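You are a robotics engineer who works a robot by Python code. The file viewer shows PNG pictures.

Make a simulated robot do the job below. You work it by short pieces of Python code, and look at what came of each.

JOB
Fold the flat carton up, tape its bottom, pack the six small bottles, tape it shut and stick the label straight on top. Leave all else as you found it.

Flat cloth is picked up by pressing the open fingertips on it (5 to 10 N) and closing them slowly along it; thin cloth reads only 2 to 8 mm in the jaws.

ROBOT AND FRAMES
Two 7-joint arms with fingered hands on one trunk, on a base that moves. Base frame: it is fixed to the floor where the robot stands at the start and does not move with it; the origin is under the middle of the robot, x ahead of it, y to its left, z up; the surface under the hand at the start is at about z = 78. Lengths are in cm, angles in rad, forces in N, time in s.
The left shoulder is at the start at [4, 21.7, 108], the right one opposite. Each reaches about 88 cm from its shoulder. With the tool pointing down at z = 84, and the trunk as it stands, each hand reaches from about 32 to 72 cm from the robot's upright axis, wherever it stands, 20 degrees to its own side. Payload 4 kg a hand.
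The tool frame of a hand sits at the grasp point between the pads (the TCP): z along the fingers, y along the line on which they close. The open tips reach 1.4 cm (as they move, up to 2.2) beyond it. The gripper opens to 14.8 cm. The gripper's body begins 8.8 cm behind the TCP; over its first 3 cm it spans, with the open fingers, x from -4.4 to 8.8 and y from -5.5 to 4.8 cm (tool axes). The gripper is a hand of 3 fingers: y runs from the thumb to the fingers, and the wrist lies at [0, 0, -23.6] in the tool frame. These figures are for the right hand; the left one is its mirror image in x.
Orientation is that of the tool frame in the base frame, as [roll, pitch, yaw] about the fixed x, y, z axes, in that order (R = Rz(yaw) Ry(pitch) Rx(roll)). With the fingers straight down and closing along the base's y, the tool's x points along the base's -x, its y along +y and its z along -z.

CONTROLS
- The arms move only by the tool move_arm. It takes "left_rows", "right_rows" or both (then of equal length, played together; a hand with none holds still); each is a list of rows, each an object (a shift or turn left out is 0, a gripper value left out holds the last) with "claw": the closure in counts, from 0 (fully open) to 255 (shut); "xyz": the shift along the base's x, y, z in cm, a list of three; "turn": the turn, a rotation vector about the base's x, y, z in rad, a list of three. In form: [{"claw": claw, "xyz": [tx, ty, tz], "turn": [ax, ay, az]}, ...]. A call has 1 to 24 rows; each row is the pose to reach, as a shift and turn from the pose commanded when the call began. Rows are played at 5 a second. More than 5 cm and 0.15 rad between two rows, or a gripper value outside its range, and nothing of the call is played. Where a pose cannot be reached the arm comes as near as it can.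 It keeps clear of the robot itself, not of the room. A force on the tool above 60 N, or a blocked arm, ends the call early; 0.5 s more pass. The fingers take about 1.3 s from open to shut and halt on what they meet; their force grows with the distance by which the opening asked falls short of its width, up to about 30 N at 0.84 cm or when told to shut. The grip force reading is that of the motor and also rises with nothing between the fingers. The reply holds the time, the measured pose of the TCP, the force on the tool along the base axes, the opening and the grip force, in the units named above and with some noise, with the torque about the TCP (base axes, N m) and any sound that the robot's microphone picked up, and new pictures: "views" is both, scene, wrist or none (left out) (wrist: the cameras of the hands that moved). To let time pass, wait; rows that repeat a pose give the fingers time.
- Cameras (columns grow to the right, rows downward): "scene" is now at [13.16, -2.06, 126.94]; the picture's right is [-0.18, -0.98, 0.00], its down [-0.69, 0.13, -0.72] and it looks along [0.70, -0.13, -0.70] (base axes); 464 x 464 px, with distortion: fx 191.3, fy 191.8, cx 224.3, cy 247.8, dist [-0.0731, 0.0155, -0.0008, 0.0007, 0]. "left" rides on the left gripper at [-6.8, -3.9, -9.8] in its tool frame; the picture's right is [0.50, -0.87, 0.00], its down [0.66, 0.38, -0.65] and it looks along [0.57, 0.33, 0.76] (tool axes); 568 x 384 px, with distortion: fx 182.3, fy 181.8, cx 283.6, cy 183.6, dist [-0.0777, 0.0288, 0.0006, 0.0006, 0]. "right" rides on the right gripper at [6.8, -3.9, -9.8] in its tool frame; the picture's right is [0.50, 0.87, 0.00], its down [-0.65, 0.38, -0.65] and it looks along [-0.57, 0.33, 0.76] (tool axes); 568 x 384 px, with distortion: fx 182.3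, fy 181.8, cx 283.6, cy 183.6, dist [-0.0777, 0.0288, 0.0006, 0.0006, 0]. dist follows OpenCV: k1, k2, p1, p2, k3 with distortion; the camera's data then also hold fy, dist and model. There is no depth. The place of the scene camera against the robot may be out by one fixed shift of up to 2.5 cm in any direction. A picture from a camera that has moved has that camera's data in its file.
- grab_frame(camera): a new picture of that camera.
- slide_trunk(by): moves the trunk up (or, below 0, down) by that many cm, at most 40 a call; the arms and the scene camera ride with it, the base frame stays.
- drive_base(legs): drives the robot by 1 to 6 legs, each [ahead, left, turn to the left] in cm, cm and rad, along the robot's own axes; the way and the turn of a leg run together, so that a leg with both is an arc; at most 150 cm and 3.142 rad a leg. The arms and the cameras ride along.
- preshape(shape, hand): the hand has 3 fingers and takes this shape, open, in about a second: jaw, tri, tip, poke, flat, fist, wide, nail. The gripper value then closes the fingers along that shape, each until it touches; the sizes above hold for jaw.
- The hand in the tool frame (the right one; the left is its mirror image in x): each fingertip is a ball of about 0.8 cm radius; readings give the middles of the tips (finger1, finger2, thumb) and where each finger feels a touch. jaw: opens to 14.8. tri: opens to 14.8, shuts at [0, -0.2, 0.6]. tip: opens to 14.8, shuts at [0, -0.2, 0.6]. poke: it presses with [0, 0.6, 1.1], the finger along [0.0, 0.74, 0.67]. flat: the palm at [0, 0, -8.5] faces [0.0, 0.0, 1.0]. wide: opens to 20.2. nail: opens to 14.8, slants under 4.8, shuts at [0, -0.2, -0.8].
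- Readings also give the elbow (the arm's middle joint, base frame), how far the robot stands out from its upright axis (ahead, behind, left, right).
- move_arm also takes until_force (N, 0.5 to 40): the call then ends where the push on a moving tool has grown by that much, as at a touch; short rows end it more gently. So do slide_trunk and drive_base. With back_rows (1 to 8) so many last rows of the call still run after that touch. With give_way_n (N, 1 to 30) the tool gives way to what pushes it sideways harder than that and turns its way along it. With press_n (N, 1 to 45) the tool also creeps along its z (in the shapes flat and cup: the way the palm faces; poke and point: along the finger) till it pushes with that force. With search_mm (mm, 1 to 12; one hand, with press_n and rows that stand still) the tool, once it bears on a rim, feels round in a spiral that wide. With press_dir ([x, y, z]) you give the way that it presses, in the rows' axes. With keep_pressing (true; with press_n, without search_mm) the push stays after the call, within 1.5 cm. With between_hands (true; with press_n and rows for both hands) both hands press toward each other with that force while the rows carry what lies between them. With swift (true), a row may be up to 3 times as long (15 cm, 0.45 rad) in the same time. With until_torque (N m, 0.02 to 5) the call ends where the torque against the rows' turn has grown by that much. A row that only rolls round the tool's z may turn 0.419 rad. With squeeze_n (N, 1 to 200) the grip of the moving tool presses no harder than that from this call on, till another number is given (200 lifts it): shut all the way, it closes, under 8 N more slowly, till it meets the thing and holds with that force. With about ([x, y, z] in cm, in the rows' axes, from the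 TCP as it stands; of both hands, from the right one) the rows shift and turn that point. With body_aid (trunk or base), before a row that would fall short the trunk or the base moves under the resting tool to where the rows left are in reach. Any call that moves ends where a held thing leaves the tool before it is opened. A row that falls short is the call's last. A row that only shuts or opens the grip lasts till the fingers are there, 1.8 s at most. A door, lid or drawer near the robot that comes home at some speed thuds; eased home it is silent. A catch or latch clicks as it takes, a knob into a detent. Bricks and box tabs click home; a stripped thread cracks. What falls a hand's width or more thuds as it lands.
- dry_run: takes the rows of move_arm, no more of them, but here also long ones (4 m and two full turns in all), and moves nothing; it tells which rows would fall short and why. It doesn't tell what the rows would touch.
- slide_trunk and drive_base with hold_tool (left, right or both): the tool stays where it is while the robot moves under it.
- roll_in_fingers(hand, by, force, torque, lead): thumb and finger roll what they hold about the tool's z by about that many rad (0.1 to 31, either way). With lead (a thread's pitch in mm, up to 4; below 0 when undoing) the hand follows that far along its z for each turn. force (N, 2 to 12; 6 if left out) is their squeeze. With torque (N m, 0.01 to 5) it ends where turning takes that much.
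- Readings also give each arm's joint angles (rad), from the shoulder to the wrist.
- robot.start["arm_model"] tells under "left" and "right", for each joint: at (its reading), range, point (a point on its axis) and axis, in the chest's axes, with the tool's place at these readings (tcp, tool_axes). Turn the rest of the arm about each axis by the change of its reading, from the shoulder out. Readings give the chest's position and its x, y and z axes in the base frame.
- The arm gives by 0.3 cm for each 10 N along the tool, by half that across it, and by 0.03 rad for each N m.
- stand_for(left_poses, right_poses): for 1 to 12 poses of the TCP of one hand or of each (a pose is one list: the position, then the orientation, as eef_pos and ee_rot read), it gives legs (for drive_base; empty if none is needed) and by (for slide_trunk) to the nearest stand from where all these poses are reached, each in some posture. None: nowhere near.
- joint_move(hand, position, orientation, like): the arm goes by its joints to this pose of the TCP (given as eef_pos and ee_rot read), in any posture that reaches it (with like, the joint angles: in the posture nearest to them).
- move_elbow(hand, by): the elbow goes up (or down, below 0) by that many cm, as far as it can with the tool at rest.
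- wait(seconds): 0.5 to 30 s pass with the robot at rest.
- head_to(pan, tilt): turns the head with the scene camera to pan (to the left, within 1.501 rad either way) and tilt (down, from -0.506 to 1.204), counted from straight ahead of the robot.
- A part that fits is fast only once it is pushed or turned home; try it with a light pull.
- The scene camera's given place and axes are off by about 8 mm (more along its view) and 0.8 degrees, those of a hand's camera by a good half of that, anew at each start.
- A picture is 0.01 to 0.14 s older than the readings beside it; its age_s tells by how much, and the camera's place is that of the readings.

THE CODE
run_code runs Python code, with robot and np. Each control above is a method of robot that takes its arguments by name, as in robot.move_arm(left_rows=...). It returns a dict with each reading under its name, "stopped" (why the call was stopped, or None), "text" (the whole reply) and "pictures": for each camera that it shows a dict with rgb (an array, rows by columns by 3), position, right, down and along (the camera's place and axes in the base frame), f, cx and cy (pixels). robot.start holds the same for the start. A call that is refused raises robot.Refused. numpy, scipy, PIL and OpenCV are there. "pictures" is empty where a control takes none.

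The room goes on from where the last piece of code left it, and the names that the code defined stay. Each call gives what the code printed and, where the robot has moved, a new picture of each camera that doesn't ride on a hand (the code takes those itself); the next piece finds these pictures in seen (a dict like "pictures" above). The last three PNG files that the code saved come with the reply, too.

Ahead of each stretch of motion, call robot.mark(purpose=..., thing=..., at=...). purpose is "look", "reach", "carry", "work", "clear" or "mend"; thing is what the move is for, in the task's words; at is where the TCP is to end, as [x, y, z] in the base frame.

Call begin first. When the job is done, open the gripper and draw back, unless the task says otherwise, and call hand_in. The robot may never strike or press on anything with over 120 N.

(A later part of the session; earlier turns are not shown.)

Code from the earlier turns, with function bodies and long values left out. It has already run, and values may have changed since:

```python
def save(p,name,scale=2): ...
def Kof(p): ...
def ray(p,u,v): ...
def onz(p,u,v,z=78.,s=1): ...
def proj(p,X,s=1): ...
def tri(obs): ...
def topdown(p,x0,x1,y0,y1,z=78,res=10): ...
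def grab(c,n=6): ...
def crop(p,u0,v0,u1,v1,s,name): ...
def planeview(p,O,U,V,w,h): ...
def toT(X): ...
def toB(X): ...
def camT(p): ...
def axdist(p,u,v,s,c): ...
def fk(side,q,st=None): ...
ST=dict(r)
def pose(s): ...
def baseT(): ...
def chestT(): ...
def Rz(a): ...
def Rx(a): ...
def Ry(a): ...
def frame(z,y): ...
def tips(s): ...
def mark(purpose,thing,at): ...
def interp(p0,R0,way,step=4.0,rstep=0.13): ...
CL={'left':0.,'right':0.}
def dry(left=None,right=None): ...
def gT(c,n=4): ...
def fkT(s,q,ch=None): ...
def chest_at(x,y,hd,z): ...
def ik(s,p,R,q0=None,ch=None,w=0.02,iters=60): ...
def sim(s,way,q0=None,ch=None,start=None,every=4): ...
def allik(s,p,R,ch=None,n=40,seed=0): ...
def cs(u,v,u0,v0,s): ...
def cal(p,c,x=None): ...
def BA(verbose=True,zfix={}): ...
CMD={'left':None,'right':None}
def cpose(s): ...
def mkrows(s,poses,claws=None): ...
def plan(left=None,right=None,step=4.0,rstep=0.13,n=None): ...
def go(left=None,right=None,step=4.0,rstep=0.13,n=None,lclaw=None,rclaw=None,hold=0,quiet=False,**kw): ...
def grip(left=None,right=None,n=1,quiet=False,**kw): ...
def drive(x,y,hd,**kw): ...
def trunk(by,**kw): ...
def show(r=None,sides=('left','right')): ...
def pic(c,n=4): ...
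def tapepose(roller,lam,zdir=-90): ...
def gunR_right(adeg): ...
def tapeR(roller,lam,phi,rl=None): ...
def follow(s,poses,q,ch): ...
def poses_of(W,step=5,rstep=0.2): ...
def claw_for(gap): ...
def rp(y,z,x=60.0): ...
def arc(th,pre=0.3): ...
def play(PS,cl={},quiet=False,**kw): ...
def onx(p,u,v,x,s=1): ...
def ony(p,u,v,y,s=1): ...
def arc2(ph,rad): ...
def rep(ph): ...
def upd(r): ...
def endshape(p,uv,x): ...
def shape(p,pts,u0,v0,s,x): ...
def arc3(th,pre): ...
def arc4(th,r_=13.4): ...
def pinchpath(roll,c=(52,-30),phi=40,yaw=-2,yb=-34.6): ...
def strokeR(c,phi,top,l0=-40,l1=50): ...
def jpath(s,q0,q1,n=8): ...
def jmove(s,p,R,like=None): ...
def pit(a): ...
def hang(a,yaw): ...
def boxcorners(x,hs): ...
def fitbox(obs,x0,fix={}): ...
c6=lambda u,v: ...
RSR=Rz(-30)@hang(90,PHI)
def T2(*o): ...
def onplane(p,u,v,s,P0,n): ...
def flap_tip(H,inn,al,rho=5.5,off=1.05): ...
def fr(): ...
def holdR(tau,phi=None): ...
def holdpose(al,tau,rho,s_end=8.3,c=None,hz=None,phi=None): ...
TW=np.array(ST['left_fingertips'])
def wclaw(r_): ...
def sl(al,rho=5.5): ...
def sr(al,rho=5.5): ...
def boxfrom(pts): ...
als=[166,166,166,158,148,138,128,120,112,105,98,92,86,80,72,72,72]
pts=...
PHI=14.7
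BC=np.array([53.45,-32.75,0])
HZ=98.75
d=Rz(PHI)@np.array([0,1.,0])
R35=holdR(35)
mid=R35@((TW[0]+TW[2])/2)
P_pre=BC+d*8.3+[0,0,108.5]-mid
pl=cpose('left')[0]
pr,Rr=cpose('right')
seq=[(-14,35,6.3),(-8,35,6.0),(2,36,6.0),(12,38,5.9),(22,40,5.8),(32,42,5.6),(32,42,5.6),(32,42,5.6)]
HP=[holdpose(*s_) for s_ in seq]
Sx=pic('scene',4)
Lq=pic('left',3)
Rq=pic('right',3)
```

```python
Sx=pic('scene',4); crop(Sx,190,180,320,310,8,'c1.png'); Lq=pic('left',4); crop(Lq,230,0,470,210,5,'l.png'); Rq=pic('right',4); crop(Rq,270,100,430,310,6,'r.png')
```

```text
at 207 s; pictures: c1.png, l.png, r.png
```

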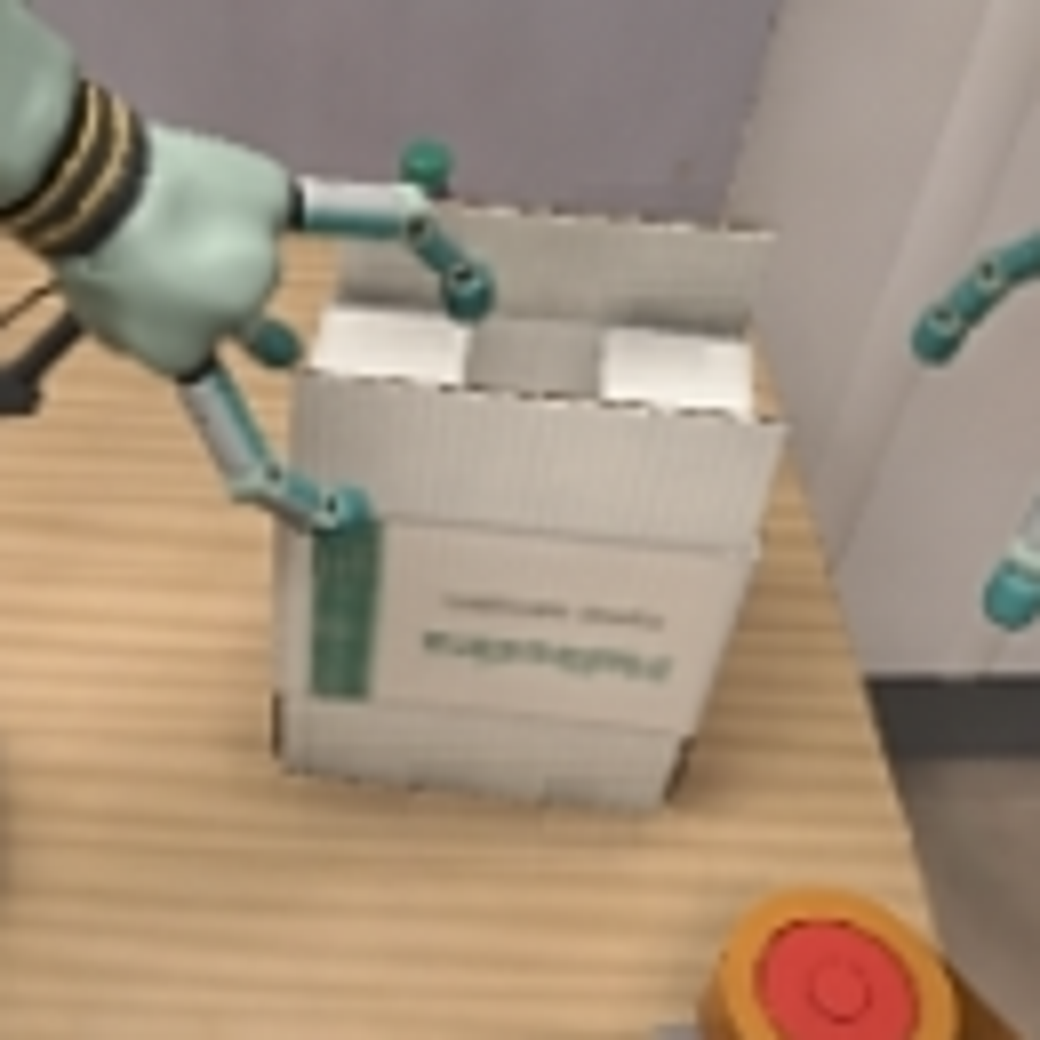

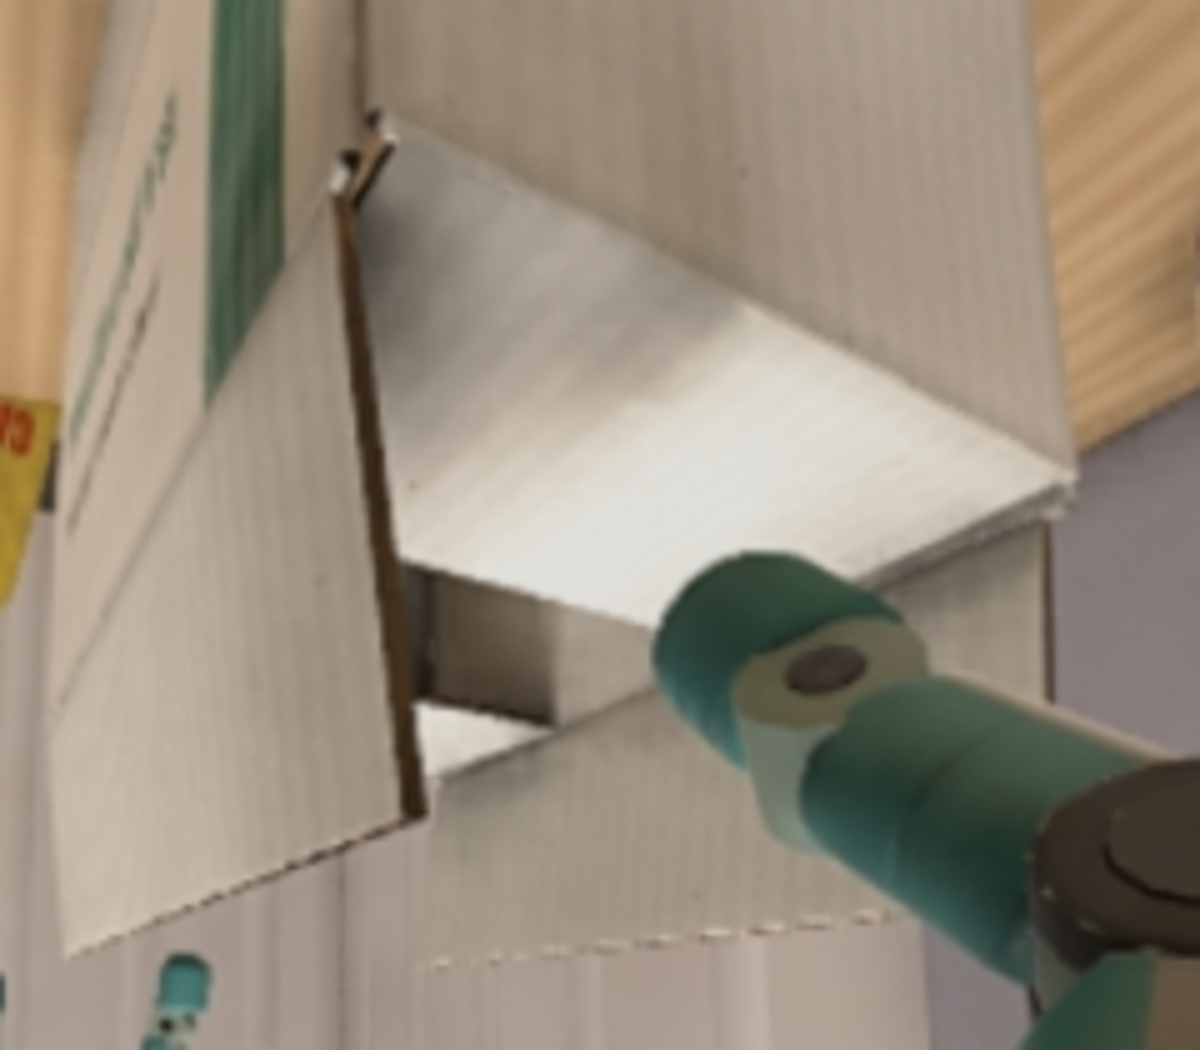

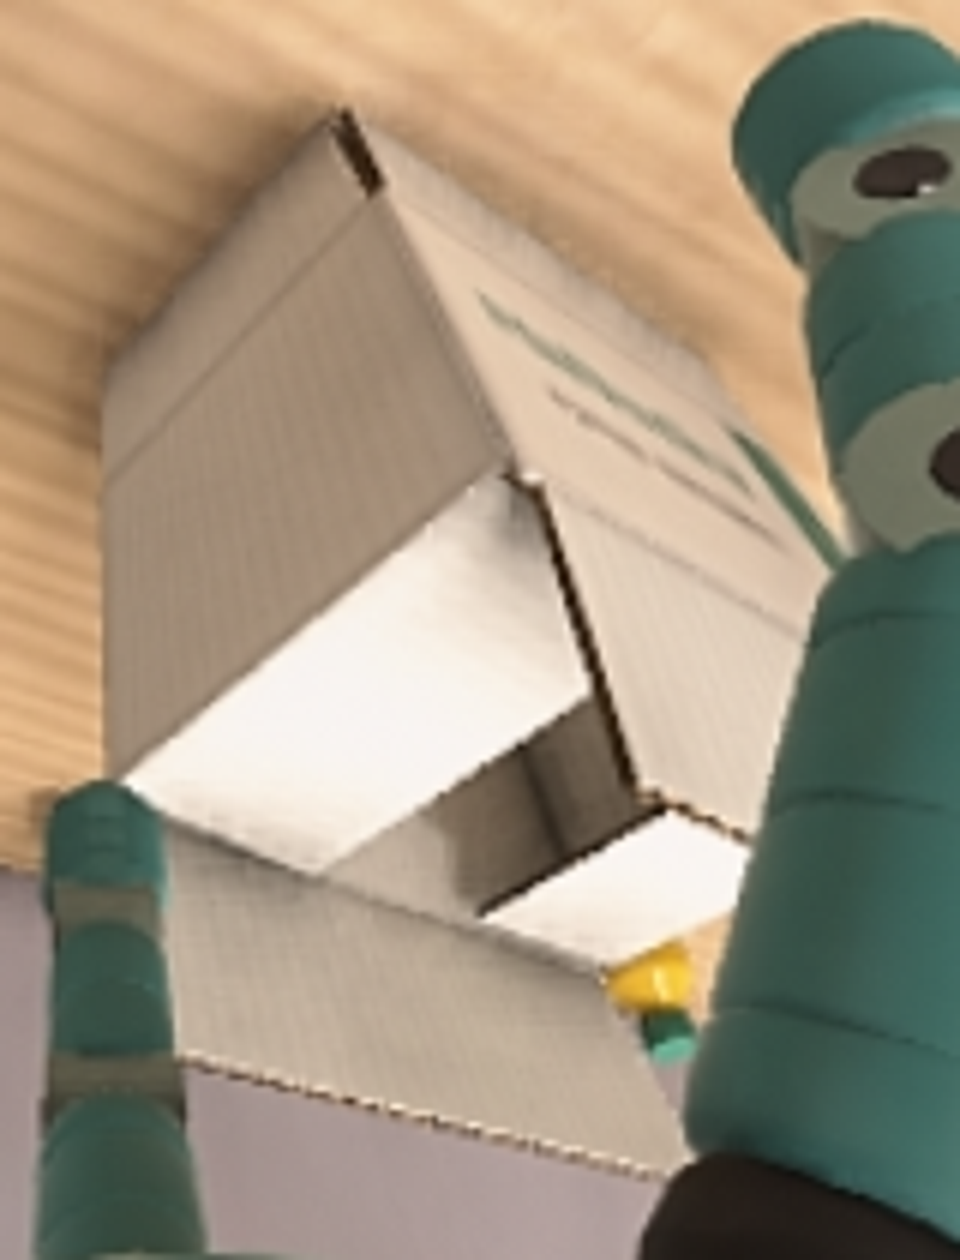

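```python
cl_=lambda u,v: cs(u,v,230,0,5); cr_=lambda u,v: cs(u,v,270,100,6); c8=lambda u,v: cs(u,v,190,180,8)
pts=[onz(Lq,*cl_(380,125)[:2],HZ),T2((Lq,*cl_(1072,478)),(Rq,*cr_(603,975))),onz(Rq,*cr_(508,468)[:2],HZ),T2((Rq,*cr_(118,783)),(Lq,*cl_(435,782)))]; print(np.array(pts))
c,ya,yb_=boxfrom(pts)
d_=Rz(ya)@np.array([0,1.,0]); e_=Rz(ya)@np.array([1.,0,0])
for o in [((Lq,*cl_(68,957)),(Rq,*cr_(640,795)),(Sx,*c8(785,425))),((Lq,*cl_(415,822)),(Sx,*c8(300,372))),((Lq,*cl_(418,968)),(Sx,*c8(775,235)))]:
    X=T2(*o); print('   lat',(X-c)@e_,'along',(X-c)@d_)
T2((Rq,*cr_(480,915)),(Sx,*c8(470,322))); T2((Rq,*cr_(322,873)),(Lq,*cl_(553,730)))
```

```text
[ 66.61 -25.59  98.49] [0.07 0.07]
[ 63.54 -46.96  98.66] [0.39 0.39]
[[ 51.88 -22.86  98.75]
 [ 66.61 -25.59  98.49]
 [ 49.05 -44.58  98.75]
 [ 63.54 -46.96  98.66]]
centre [ 57.77 -35.    98.66] len 21.75 wid 14.83 yaw -7.8 short-wall yaw -9.9
[ 49.72 -44.19 106.45] [0.12 0.12 0.13]
   lat -6.724266089181213 along -10.197584375362451
[ 52.84 -24.44 106.12] [0.02 0.02]
   lat -6.321525703369637 along 9.79521803963789
[ 62.72 -46.64 106.22] [0.15 0.15]
   lat 6.48565685165949 along -10.859030088300173
[ 64.47 -33.19  98.93] [0.06 0.06]
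[ 64.31 -39.51  99.03] [0.12 0.12]
at 207 s; pictures: none, as the robot has not moved
```

```python
mark('mend','short bottom flaps',[59.3,-24.2,103])
pl,Rl=cpose('left')
r=go(left=[(pl+[-1,3,3],holdR(30,8)),(np.array([52.7,-20.3,111]),holdR(0,-8))],right=[(np.array([49.8,-42.2,111]),Rz(-33)@RSR)],lclaw=wclaw(4.4),rclaw=claw_for(7.2),step=3,quiet=True)
r=drive(-2,-28,0)
PHI=-8.3; BC=np.array([57.77,-35.0,0]); HZ=98.7; d=Rz(PHI)@np.array([0,1.,0]); e=Rz(PHI)@np.array([1.,0,0])
def endL(z,phi=None,c=None,s=10.9):
    phi=PHI if phi is None else phi; c=BC if c is None else c
    return c+Rz(phi)@np.array([0,s,z]),holdR(0,phi)
def endR(z,phi=None,c=None,s=10.9):
    phi=PHI if phi is None else phi; c=BC if c is None else c
    return c+Rz(phi)@np.array([0,-s,z]),Rz(phi-25)@RSR
r=dry(left=[endL(103),endL(95.3),endL(95.5,18,np.array([59,-36,0]))],right=[endR(103),endR(95.3),endR(95.5,18,np.array([59,-36,0]))])
r=go(left=[endL(108),endL(102)],right=[endR(108),endR(102)],step=2.5,hold=1)
Sx=pic('scene',4); crop(Sx,170,160,340,330,6,'c1.png'); Lq=pic('left',3); save(Lq,'l.png',2); Rq=pic('right',3); save(Rq,'r.png',2)
```

```text
base [ -2.03 -28.25] -0.20053522829578832 None
every row is in reach
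left fingertips at the last pose, as now bent (base frame): [[55.6, -13.2, 94.8], [62.2, -16.9, 94.8], [62.1, -9.3, 94.8]]
right fingertips at the last pose, as now bent (base frame): [[68.8, -35.8, 94.8], [68.7, -28.2, 94.8], [75.3, -31.9, 94.8]]
left p [ 59.53 -24.23 101.89] z [-0. -0. -1.] y [-0.93 -0.37  0.  ] F [-0.6   0.54  0.6 ] M [-0.01  0.02  0.04] gap 7.16 grip 0.0
    q [ 1.52  0.11 -1.66  0.96 -2.1   1.76  0.69] elbow [ 38.5   -5.25 129.01]
right p [ 56.31 -45.76 101.91] z [ 0. -0. -1.] y [-0.79  0.62 -0.  ] F [-0.22 -0.05  0.5 ] M [ 0.01 -0.02  0.02] gap 7.1 grip 0.0
    q [ 1.64  0.48 -1.88  1.36  2.15 -1.56 -1.16] elbow [ 35.46 -64.03 132.56]
at 213 s; pictures: scene, c1.png, l.png, r.png
```

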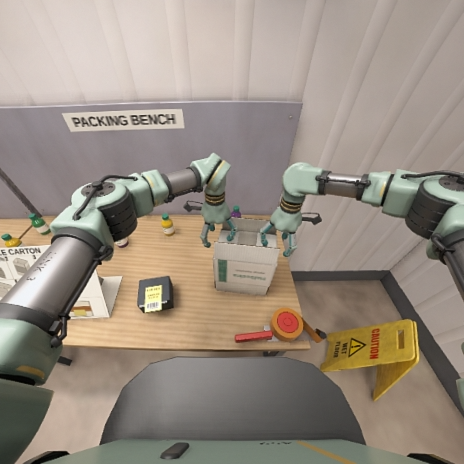

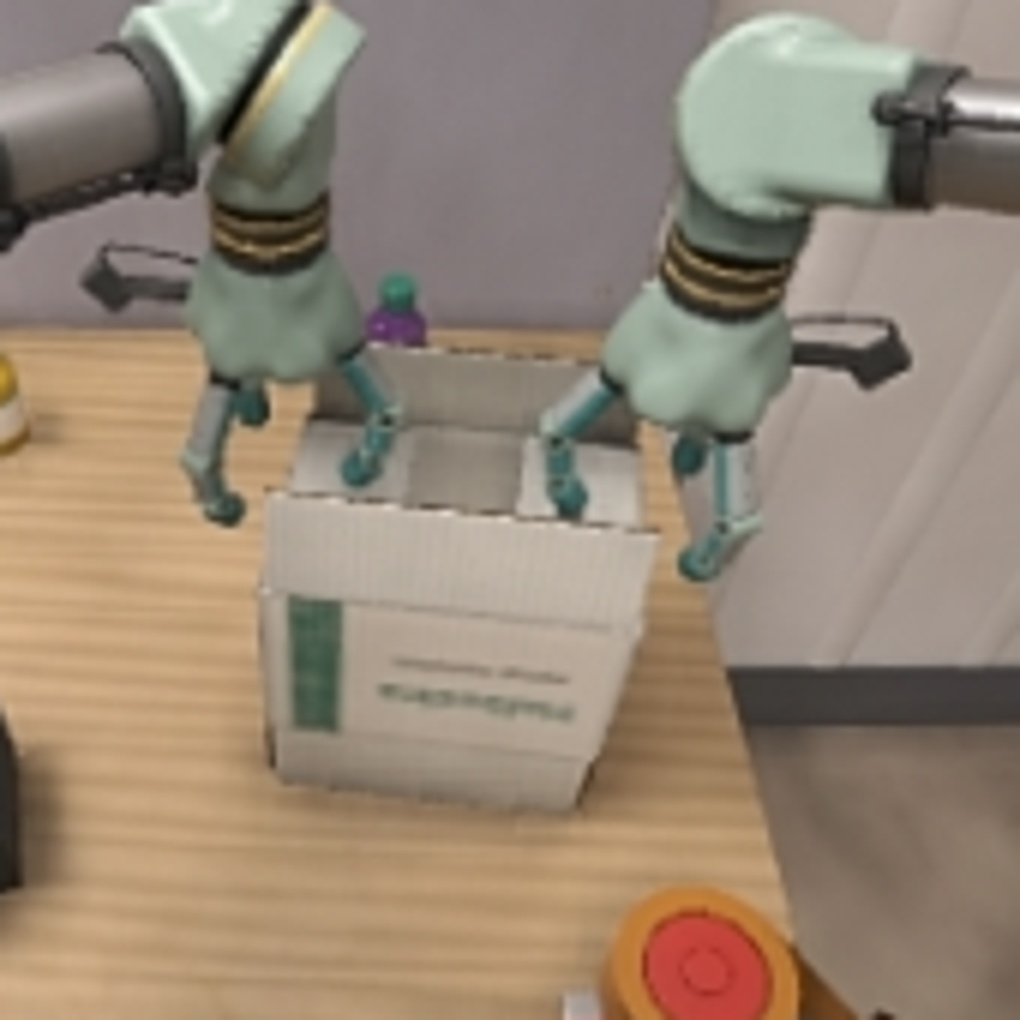

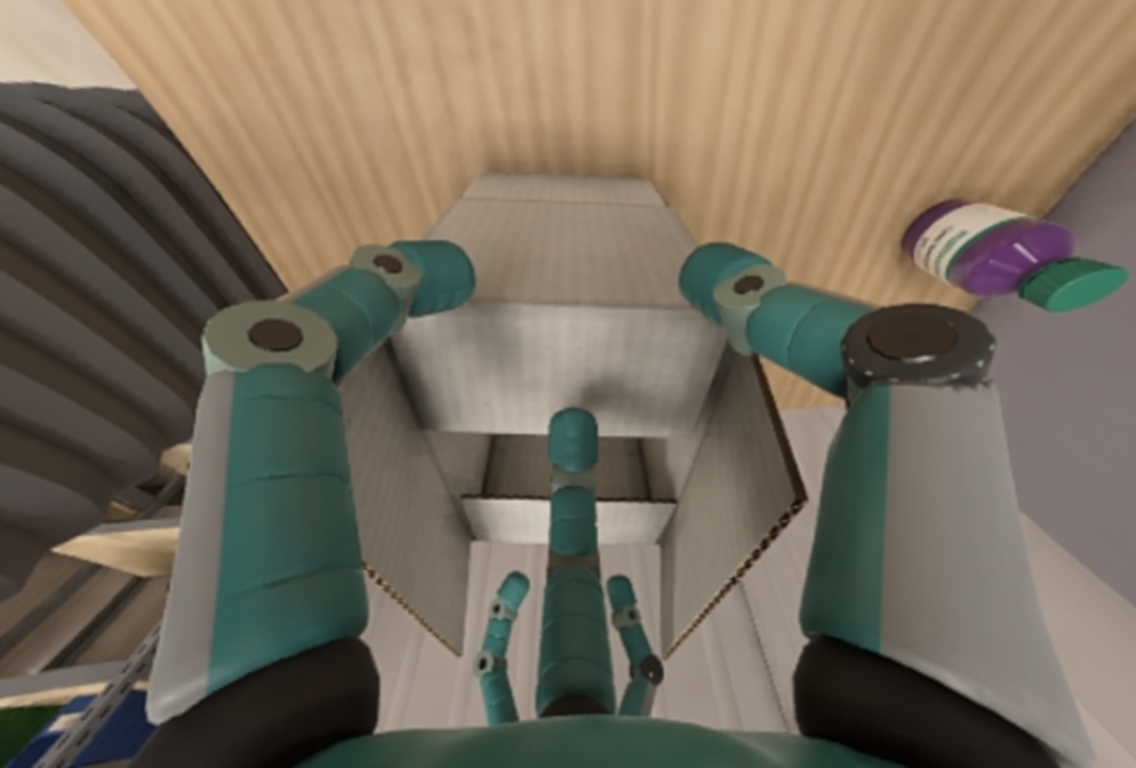

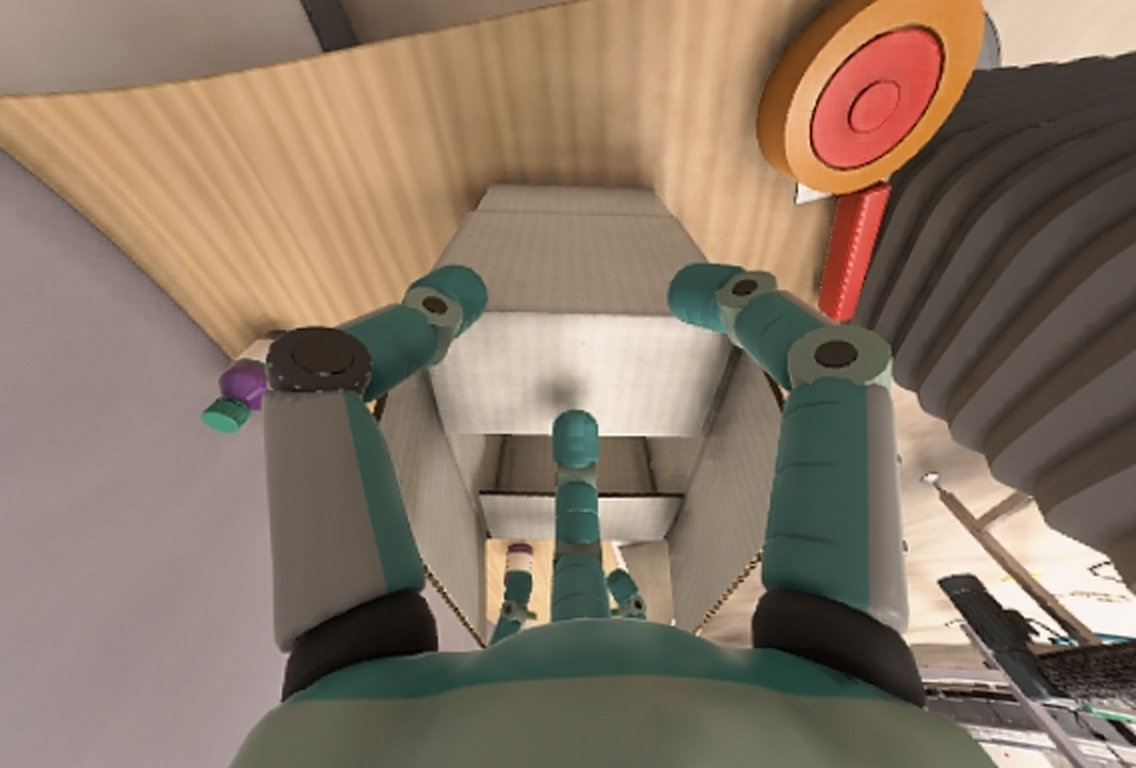

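```python
mark('work','short bottom flaps',endL(95.2)[0])
r=go(left=[endL(95.2)],right=[endR(95.2)],step=0.9,hold=2)
if not r['stopped']:
    r=grip(left=255,right=255,squeeze_n=8,n=2); print(ST['left_fingertips'],ST['right_fingertips'])
Sx=pic('scene',4); crop(Sx,170,160,340,330,6,'c1.png'); Lq=pic('left',3); save(Lq,'l.png',2); Rq=pic('right',3); save(Rq,'r.png',2)
```

```text
> left_mean force: [-0.09, -1.32, 0.85]
  > left_touch: [-, [4.24, 1.88, 1.47], -]
  > right_mean force: [-0.16, 0.78, 1.41]
  > right_touch: [-, [-3.66, 2.56, 1.48], -]
left p [ 59.47 -24.2   95.1 ] z [-0.01  0.   -1.  ] y [-0.93 -0.37  0.  ] F [ 0.42 -1.83  0.5 ] M [-0.07 -0.01 -0.02] gap 7.25 grip 0.0
    q [ 1.41  0.08 -1.67  0.87 -2.12  1.65  0.69] elbow [ 38.15  -6.42 124.63]
right p [ 56.27 -45.65  95.01] z [ 0.  0. -1.] y [-0.79  0.62  0.  ] F [0.26 1.17 0.8 ] M [ 0.06  0.01 -0.03] gap 7.16 grip 0.1
    q [ 1.52  0.45 -1.9   1.3   2.03 -1.44 -1.22] elbow [ 36.03 -63.26 128.29]
  > left_mean force: [-0.39, 0.69, 0.87]
  > left_touch: [-, [2.84, 1.45, 0.91], -]
  > right_mean force: [0.34, -0.82, 1.0]
  > right_touch: [-, [-3.2, 2.05, 1.06], [-0.32, -0.34, 0.53]]
left p [ 59.6  -23.95  94.95] z [-0.  0. -1.] y [-0.93 -0.37  0.  ] F [-0.01  3.69 -0.5 ] M [ 0.03 -0.03  0.  ] gap 1.35 grip 7.8
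    q [ 1.41  0.08 -1.68  0.87 -2.12  1.65  0.69] elbow [ 38.04  -6.5  124.78]
right p [ 56.4  -45.77  94.93] z [ 0. -0. -1.] y [-0.79  0.62 -0.  ] F [ 0.  -4.2 -0.6] M [-0.03  0.01 -0.03] gap 1.93 grip 5.7
    q [ 1.52  0.46 -1.9   1.3   2.03 -1.45 -1.22] elbow [ 36.03 -63.26 128.29]
[[-0.58, 0.28, 0.59], [2.99, 1.71, 0.5], [0.01, -0.69, 0.48]] [[0.63, 0.37, 0.36], [-3.46, 2.12, 0.5], [-0.06, -0.71, 0.62]]
at 219 s; pictures: scene, c1.png, l.png, r.png
```

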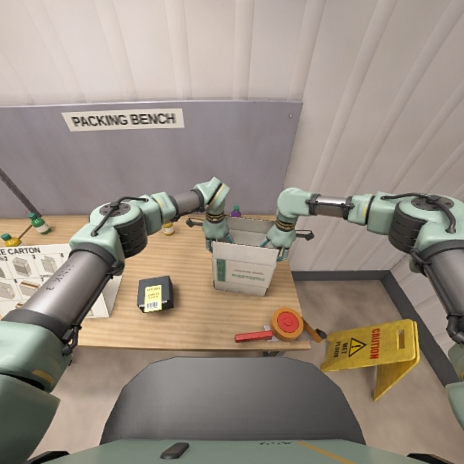

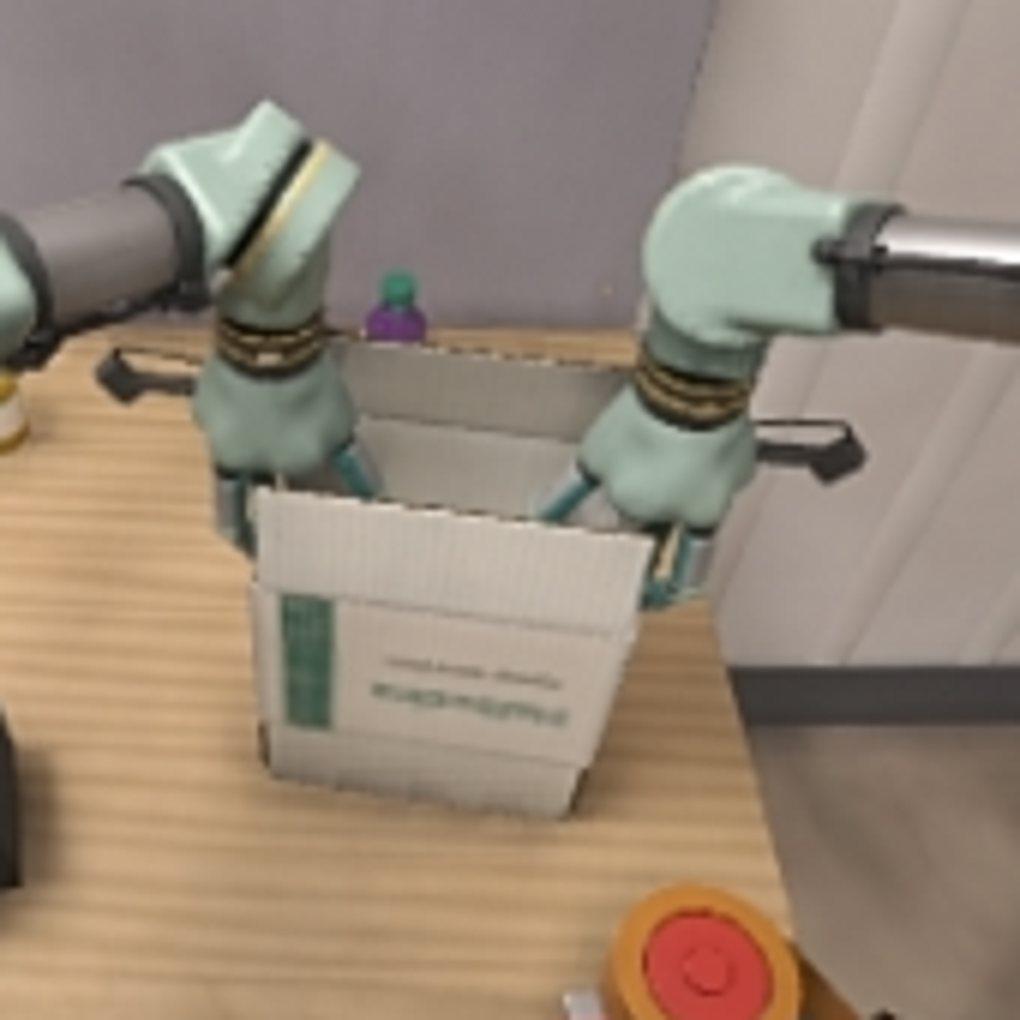

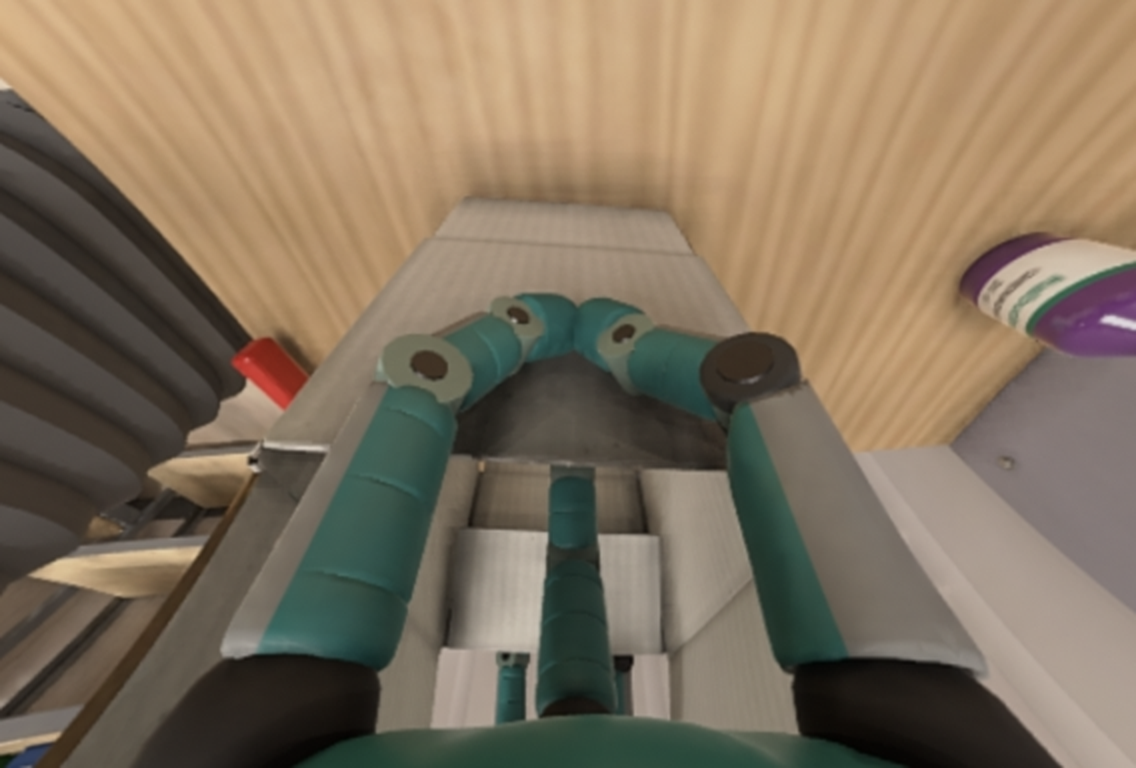

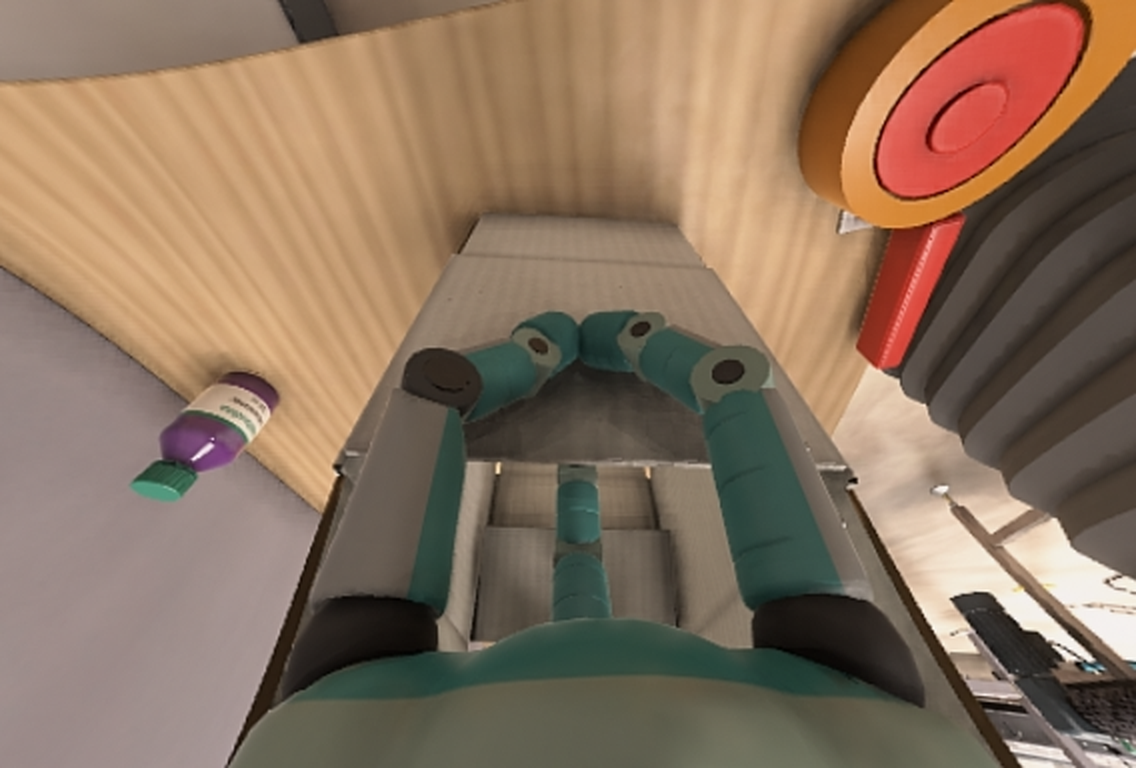

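```python
ps=pic('scene',4); pl=pic('left',4); pr=pic('right',4)
save(ps,'s.png',2); save(pl,'l.png',2); save(pr,'r.png',2)
print(pose('left')); print(pose('right')); print(tips('left')); print(tips('right'))
import inspect
```

```text
(array([ 59.6 , -23.95,  94.95]), array([[ 0.37, -0.93, -0.  ],
       [-0.93, -0.37,  0.  ],
       [-0.01,  0.  , -1.  ]]))
(array([ 56.4 , -45.77,  94.93]), array([[-0.62, -0.79,  0.  ],
       [-0.79,  0.62, -0.  ],
       [ 0.  , -0.  , -1.  ]]))
[[ 59.12 -23.51  94.36]
 [ 59.13 -27.36  94.43]
 [ 60.24 -23.7   94.47]]
[[ 55.72 -46.04  94.57]
 [ 56.86 -41.74  94.41]
 [ 56.99 -46.16  94.31]]
at 219 s; pictures: s.png, l.png, r.png
```

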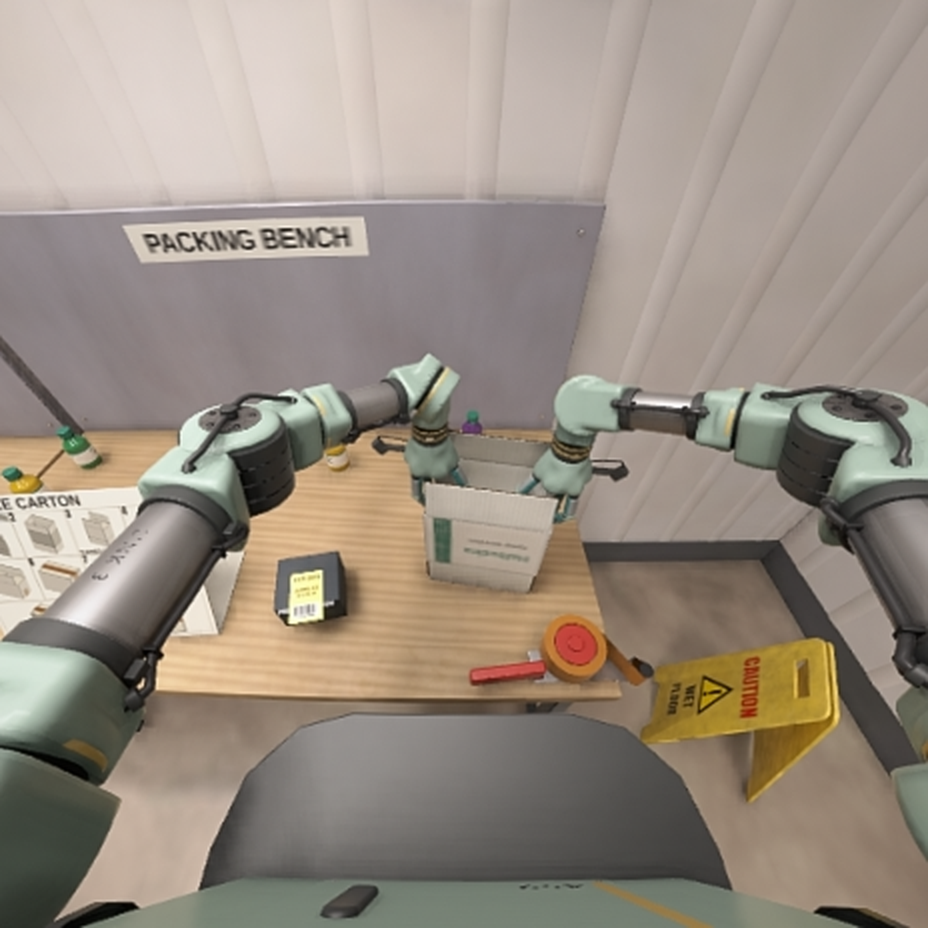

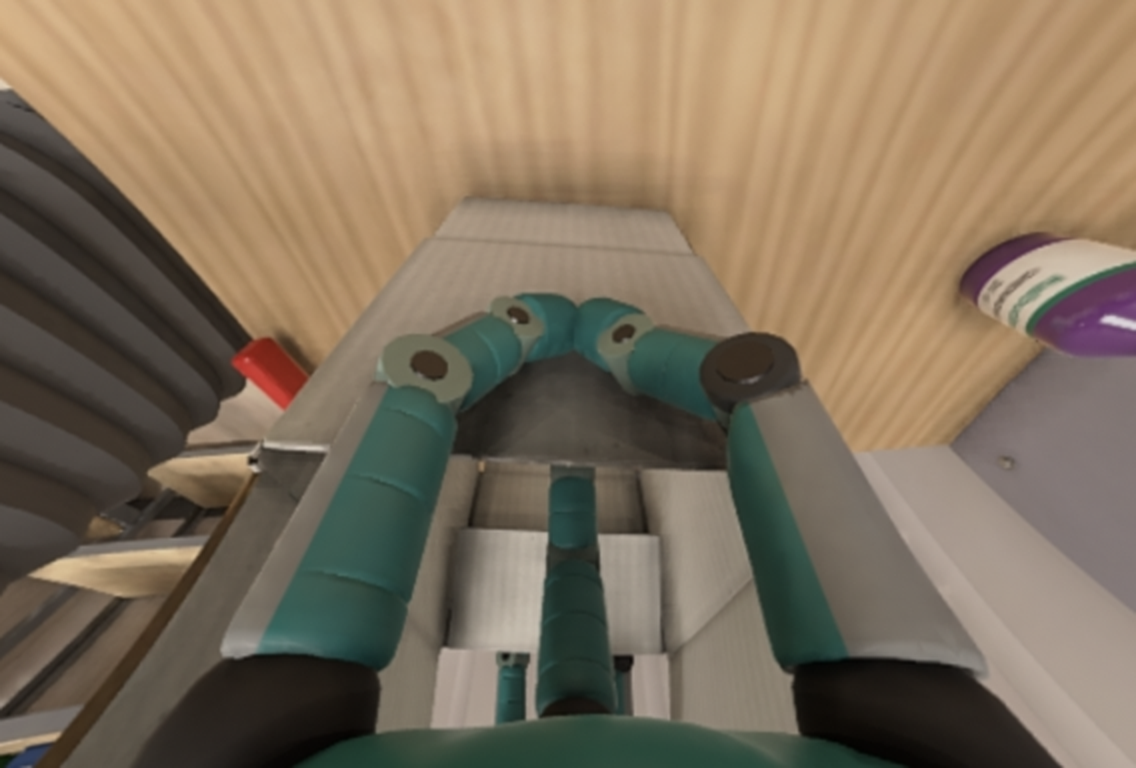

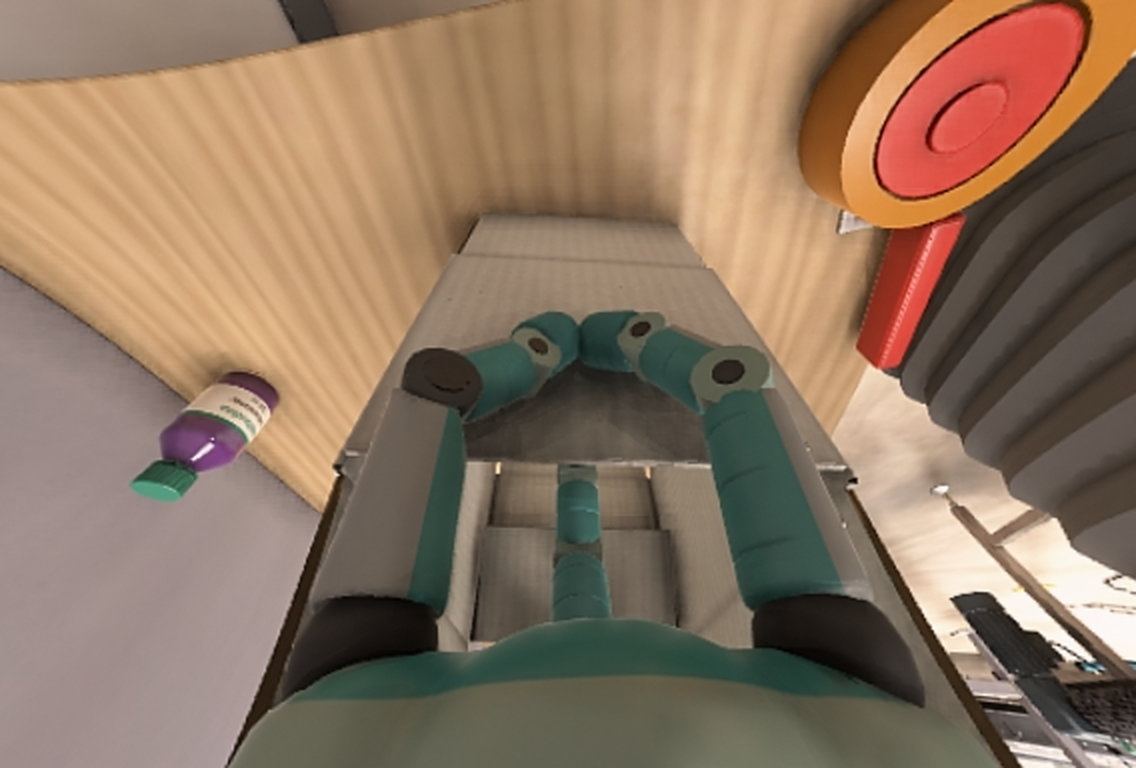

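```python
mark('work','short flaps of the carton',pose('left')[0])
r=grip(left=255,right=255,n=4,squeeze_n=18)
print(tips('left')); print(tips('right'))
print(r['text'])
```

```text
> left_mean force: [-0.22, 5.97, 0.96]
  > left_touch: [-, [1.08, 0.68, 0.19], -]
  > right_mean force: [0.8, -5.87, 0.23]
  > right_touch: [-, [-1.31, 0.85, 0.33], -]
left p [ 59.66 -23.75  95.15] z [-0.    0.01 -1.  ] y [-0.93 -0.37 -0.  ] F [1.46 7.15 3.9 ] M [ 0.07  0.02 -0.04] gap 0.06 grip 18.0
    q [ 1.41  0.08 -1.68  0.87 -2.13  1.65  0.69] elbow [ 38.16  -6.55 124.84]
right p [ 56.33 -46.16  94.98] z [-0. -0. -1.] y [-0.79  0.62 -0.  ] F [-0.84 -7.6   1.1 ] M [-0.1   0.    0.03] gap 0.51 grip 18.5
    q [ 1.52  0.46 -1.9   1.29  2.04 -1.45 -1.22] elbow [ 35.81 -63.28 128.27]
[[ 59.09 -23.39  94.36]
 [ 59.31 -25.6   94.96]
 [ 59.93 -23.61  94.54]]
[[ 55.57 -46.16  94.53]
 [ 56.6  -44.1   94.82]
 [ 56.54 -46.29  94.37]]
clock: 221.0
left_eef_pos: [63.36, -10.44, 95.15]
left_ee_rot: [-3.14, 0.01, -0.974]
left_ft_force: [-0.1, 7.3, 3.9]
left_mean force: [-0.22, 5.97, 0.96]
left_ft_torque: [0.06, 0.03, -0.04]
left_finger_gap: 0.06
left_gripper_force: 18.0
left_shape: wide
left_fingertips: [[-0.54, 0.4, 0.79], [1.59, 1.02, 0.17], [-0.02, -0.3, 0.61]]
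left_touch: [-, [1.08, 0.68, 0.19], -]
left_joint angles: [1.408, 0.08, -1.677, 0.871, -2.126, 1.651, 0.689]
left_elbow: [38.68, 1.76, 124.84]
right_eef_pos: [64.9, -33.05, 94.98]
right_ee_rot: [-3.14, -0.005, -2.021]
right_ft_force: [0.8, -7.6, 1.1]
right_mean force: [0.8, -5.87, 0.23]
right_ft_torque: [-0.1, -0.02, 0.03]
right_finger_gap: 0.51
right_gripper_force: 18.5
right_shape: jaw
right_fingertips: [[0.46, 0.6, 0.45], [-1.79, 1.06, 0.15], [-0.03, -0.24, 0.61]]
right_touch: [-, [-1.31, 0.85, 0.33], -]
right_joint angles: [1.522, 0.457, -1.901, 1.293, 2.035, -1.449, -1.223]
right_elbow: [48.51, -54.16, 128.27]
left joints allow a turn about the tool's z of: [3.665, -2.618]
right joints allow a turn about the tool's z of: [4.538, -1.92]
trunk travel left (down, up): [-48.1, 2.5]
robot x, y, heading: [4.08, -28.03, 0.212]
stands out: [67.0, 27.6, 28.8, 43.2]
chest position: [4.79, -27.99, 130.98]
chest axes: [[0.9766, 0.215, -0.0055], [-0.215, 0.9766, 0.0008], [0.0055, 0.0004, 1.0]]
head pan, tilt: [0.002, 0.85]
at 221 s; pictures: scene
```

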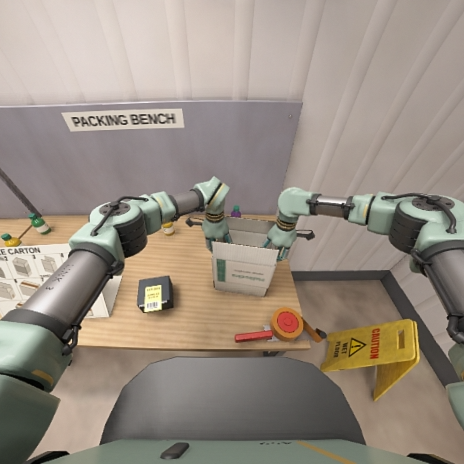

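```python
def turnbox(c1,phi1,lift=0.8,n=9,z=95.2):
    PS={'left':[],'right':[]}
    for i in range(1,n+1):
        t=i/n; s=3*t*t-2*t**3
        s=np.clip((i-1)/(n-2),0,1); s=3*s*s-2*s**3 if False else s
        c=BC+(c1-BC)*s; ph=PHI+(phi1-PHI)*s; h=z+(lift if i<n else 0.0)
        PS['left'].append(endL(h,ph,c)); PS['right'].append(endR(h,ph,c))
    return PS
print(BC,PHI,CMD['left'][0] if CMD['left'] else None,CMD['right'][0] if CMD['right'] else None)
print(endL(95.2)[0],endR(95.2)[0])
PS=turnbox(np.array([59,-36,0.]),18)
r=robot.dry_run(left_rows=mkrows('left',PS['left'],None),right_rows=mkrows('right',PS['right'],None)); print(r['text'][:600])
```

```text
[ 57.77 -35.     0.  ] -8.3 [ 59.34 -24.21  95.2 ] [ 56.2  -45.79  95.2 ]
[ 59.34 -24.21  95.2 ] [ 56.2  -45.79  95.2 ]
every row is in reach
left fingertips at the last pose, as now bent (base frame): [[59.3, -13.3, 94.3], [60.8, -14.8, 94.9], [60.1, -12.9, 94.5]]
right fingertips at the last pose, as now bent (base frame): [[70.3, -32.4, 94.6], [69.9, -30.3, 95.0], [71.1, -32.0, 94.4]]
at 221 s; pictures: scene
```

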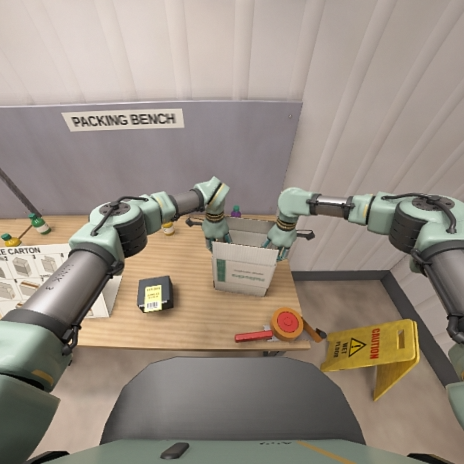

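```python
mark('carry','carton',PS['left'][-1][0])
for s in PS: PS[s]+= [PS[s][-1]]*2
r=play(PS)
BC=np.array([59,-36,0.]); PHI=18.; d=Rz(PHI)@np.array([0,1,0.]); e=Rz(PHI)@np.array([1,0,0.])
print(tips('left')); print(tips('right')); print(fr())
ps=pic('scene',4); pl=pic('left',4); pr=pic('right',4)
save(ps,'s.png',2); save(pl,'l.png',2); save(pr,'r.png',2)
```

```text
> left_mean force: [-3.6, 6.37, 1.15]
  > left_touch: [-, [1.08, 0.74, 0.09], -]
  > right_mean force: [3.94, -6.67, -0.12]
  > right_touch: [-, [-1.21, 0.71, 0.2], -]
left p [ 55.78 -25.38  95.23] z [-0.    0.01 -1.  ] y [-0.67 -0.74 -0.  ] F [-1.05  5.96  2.6 ] M [ 0.1   0.04 -0.04] gap 0.02 grip 18.1
    q [ 1.38  0.14 -1.63  1.12 -2.22  1.7   1.32] elbow [ 37.81  -4.12 123.77]
right p [ 62.57 -46.84  95.05] z [ 0.   -0.01 -1.  ] y [-0.98  0.21 -0.  ] F [ 2.49 -7.81 -0.1 ] M [-0.09 -0.04  0.03] gap 0.22 grip 18.0
    q [ 1.44  0.3  -1.74  0.84  2.07 -1.58 -1.92] elbow [ 36.99 -57.91 125.62]
[[ 55.11 -25.31  94.44]
 [ 56.22 -27.28  95.02]
 [ 55.97 -25.13  94.62]]
[[ 61.89 -47.13  94.46]
 [ 62.   -45.01  94.81]
 [ 62.91 -46.93  94.29]]
(array([-2.15,  6.99,  1.15]), array([ 2.42, -7.36, -0.12]))
at 224 s; pictures: scene, s.png, l.png, r.png
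```

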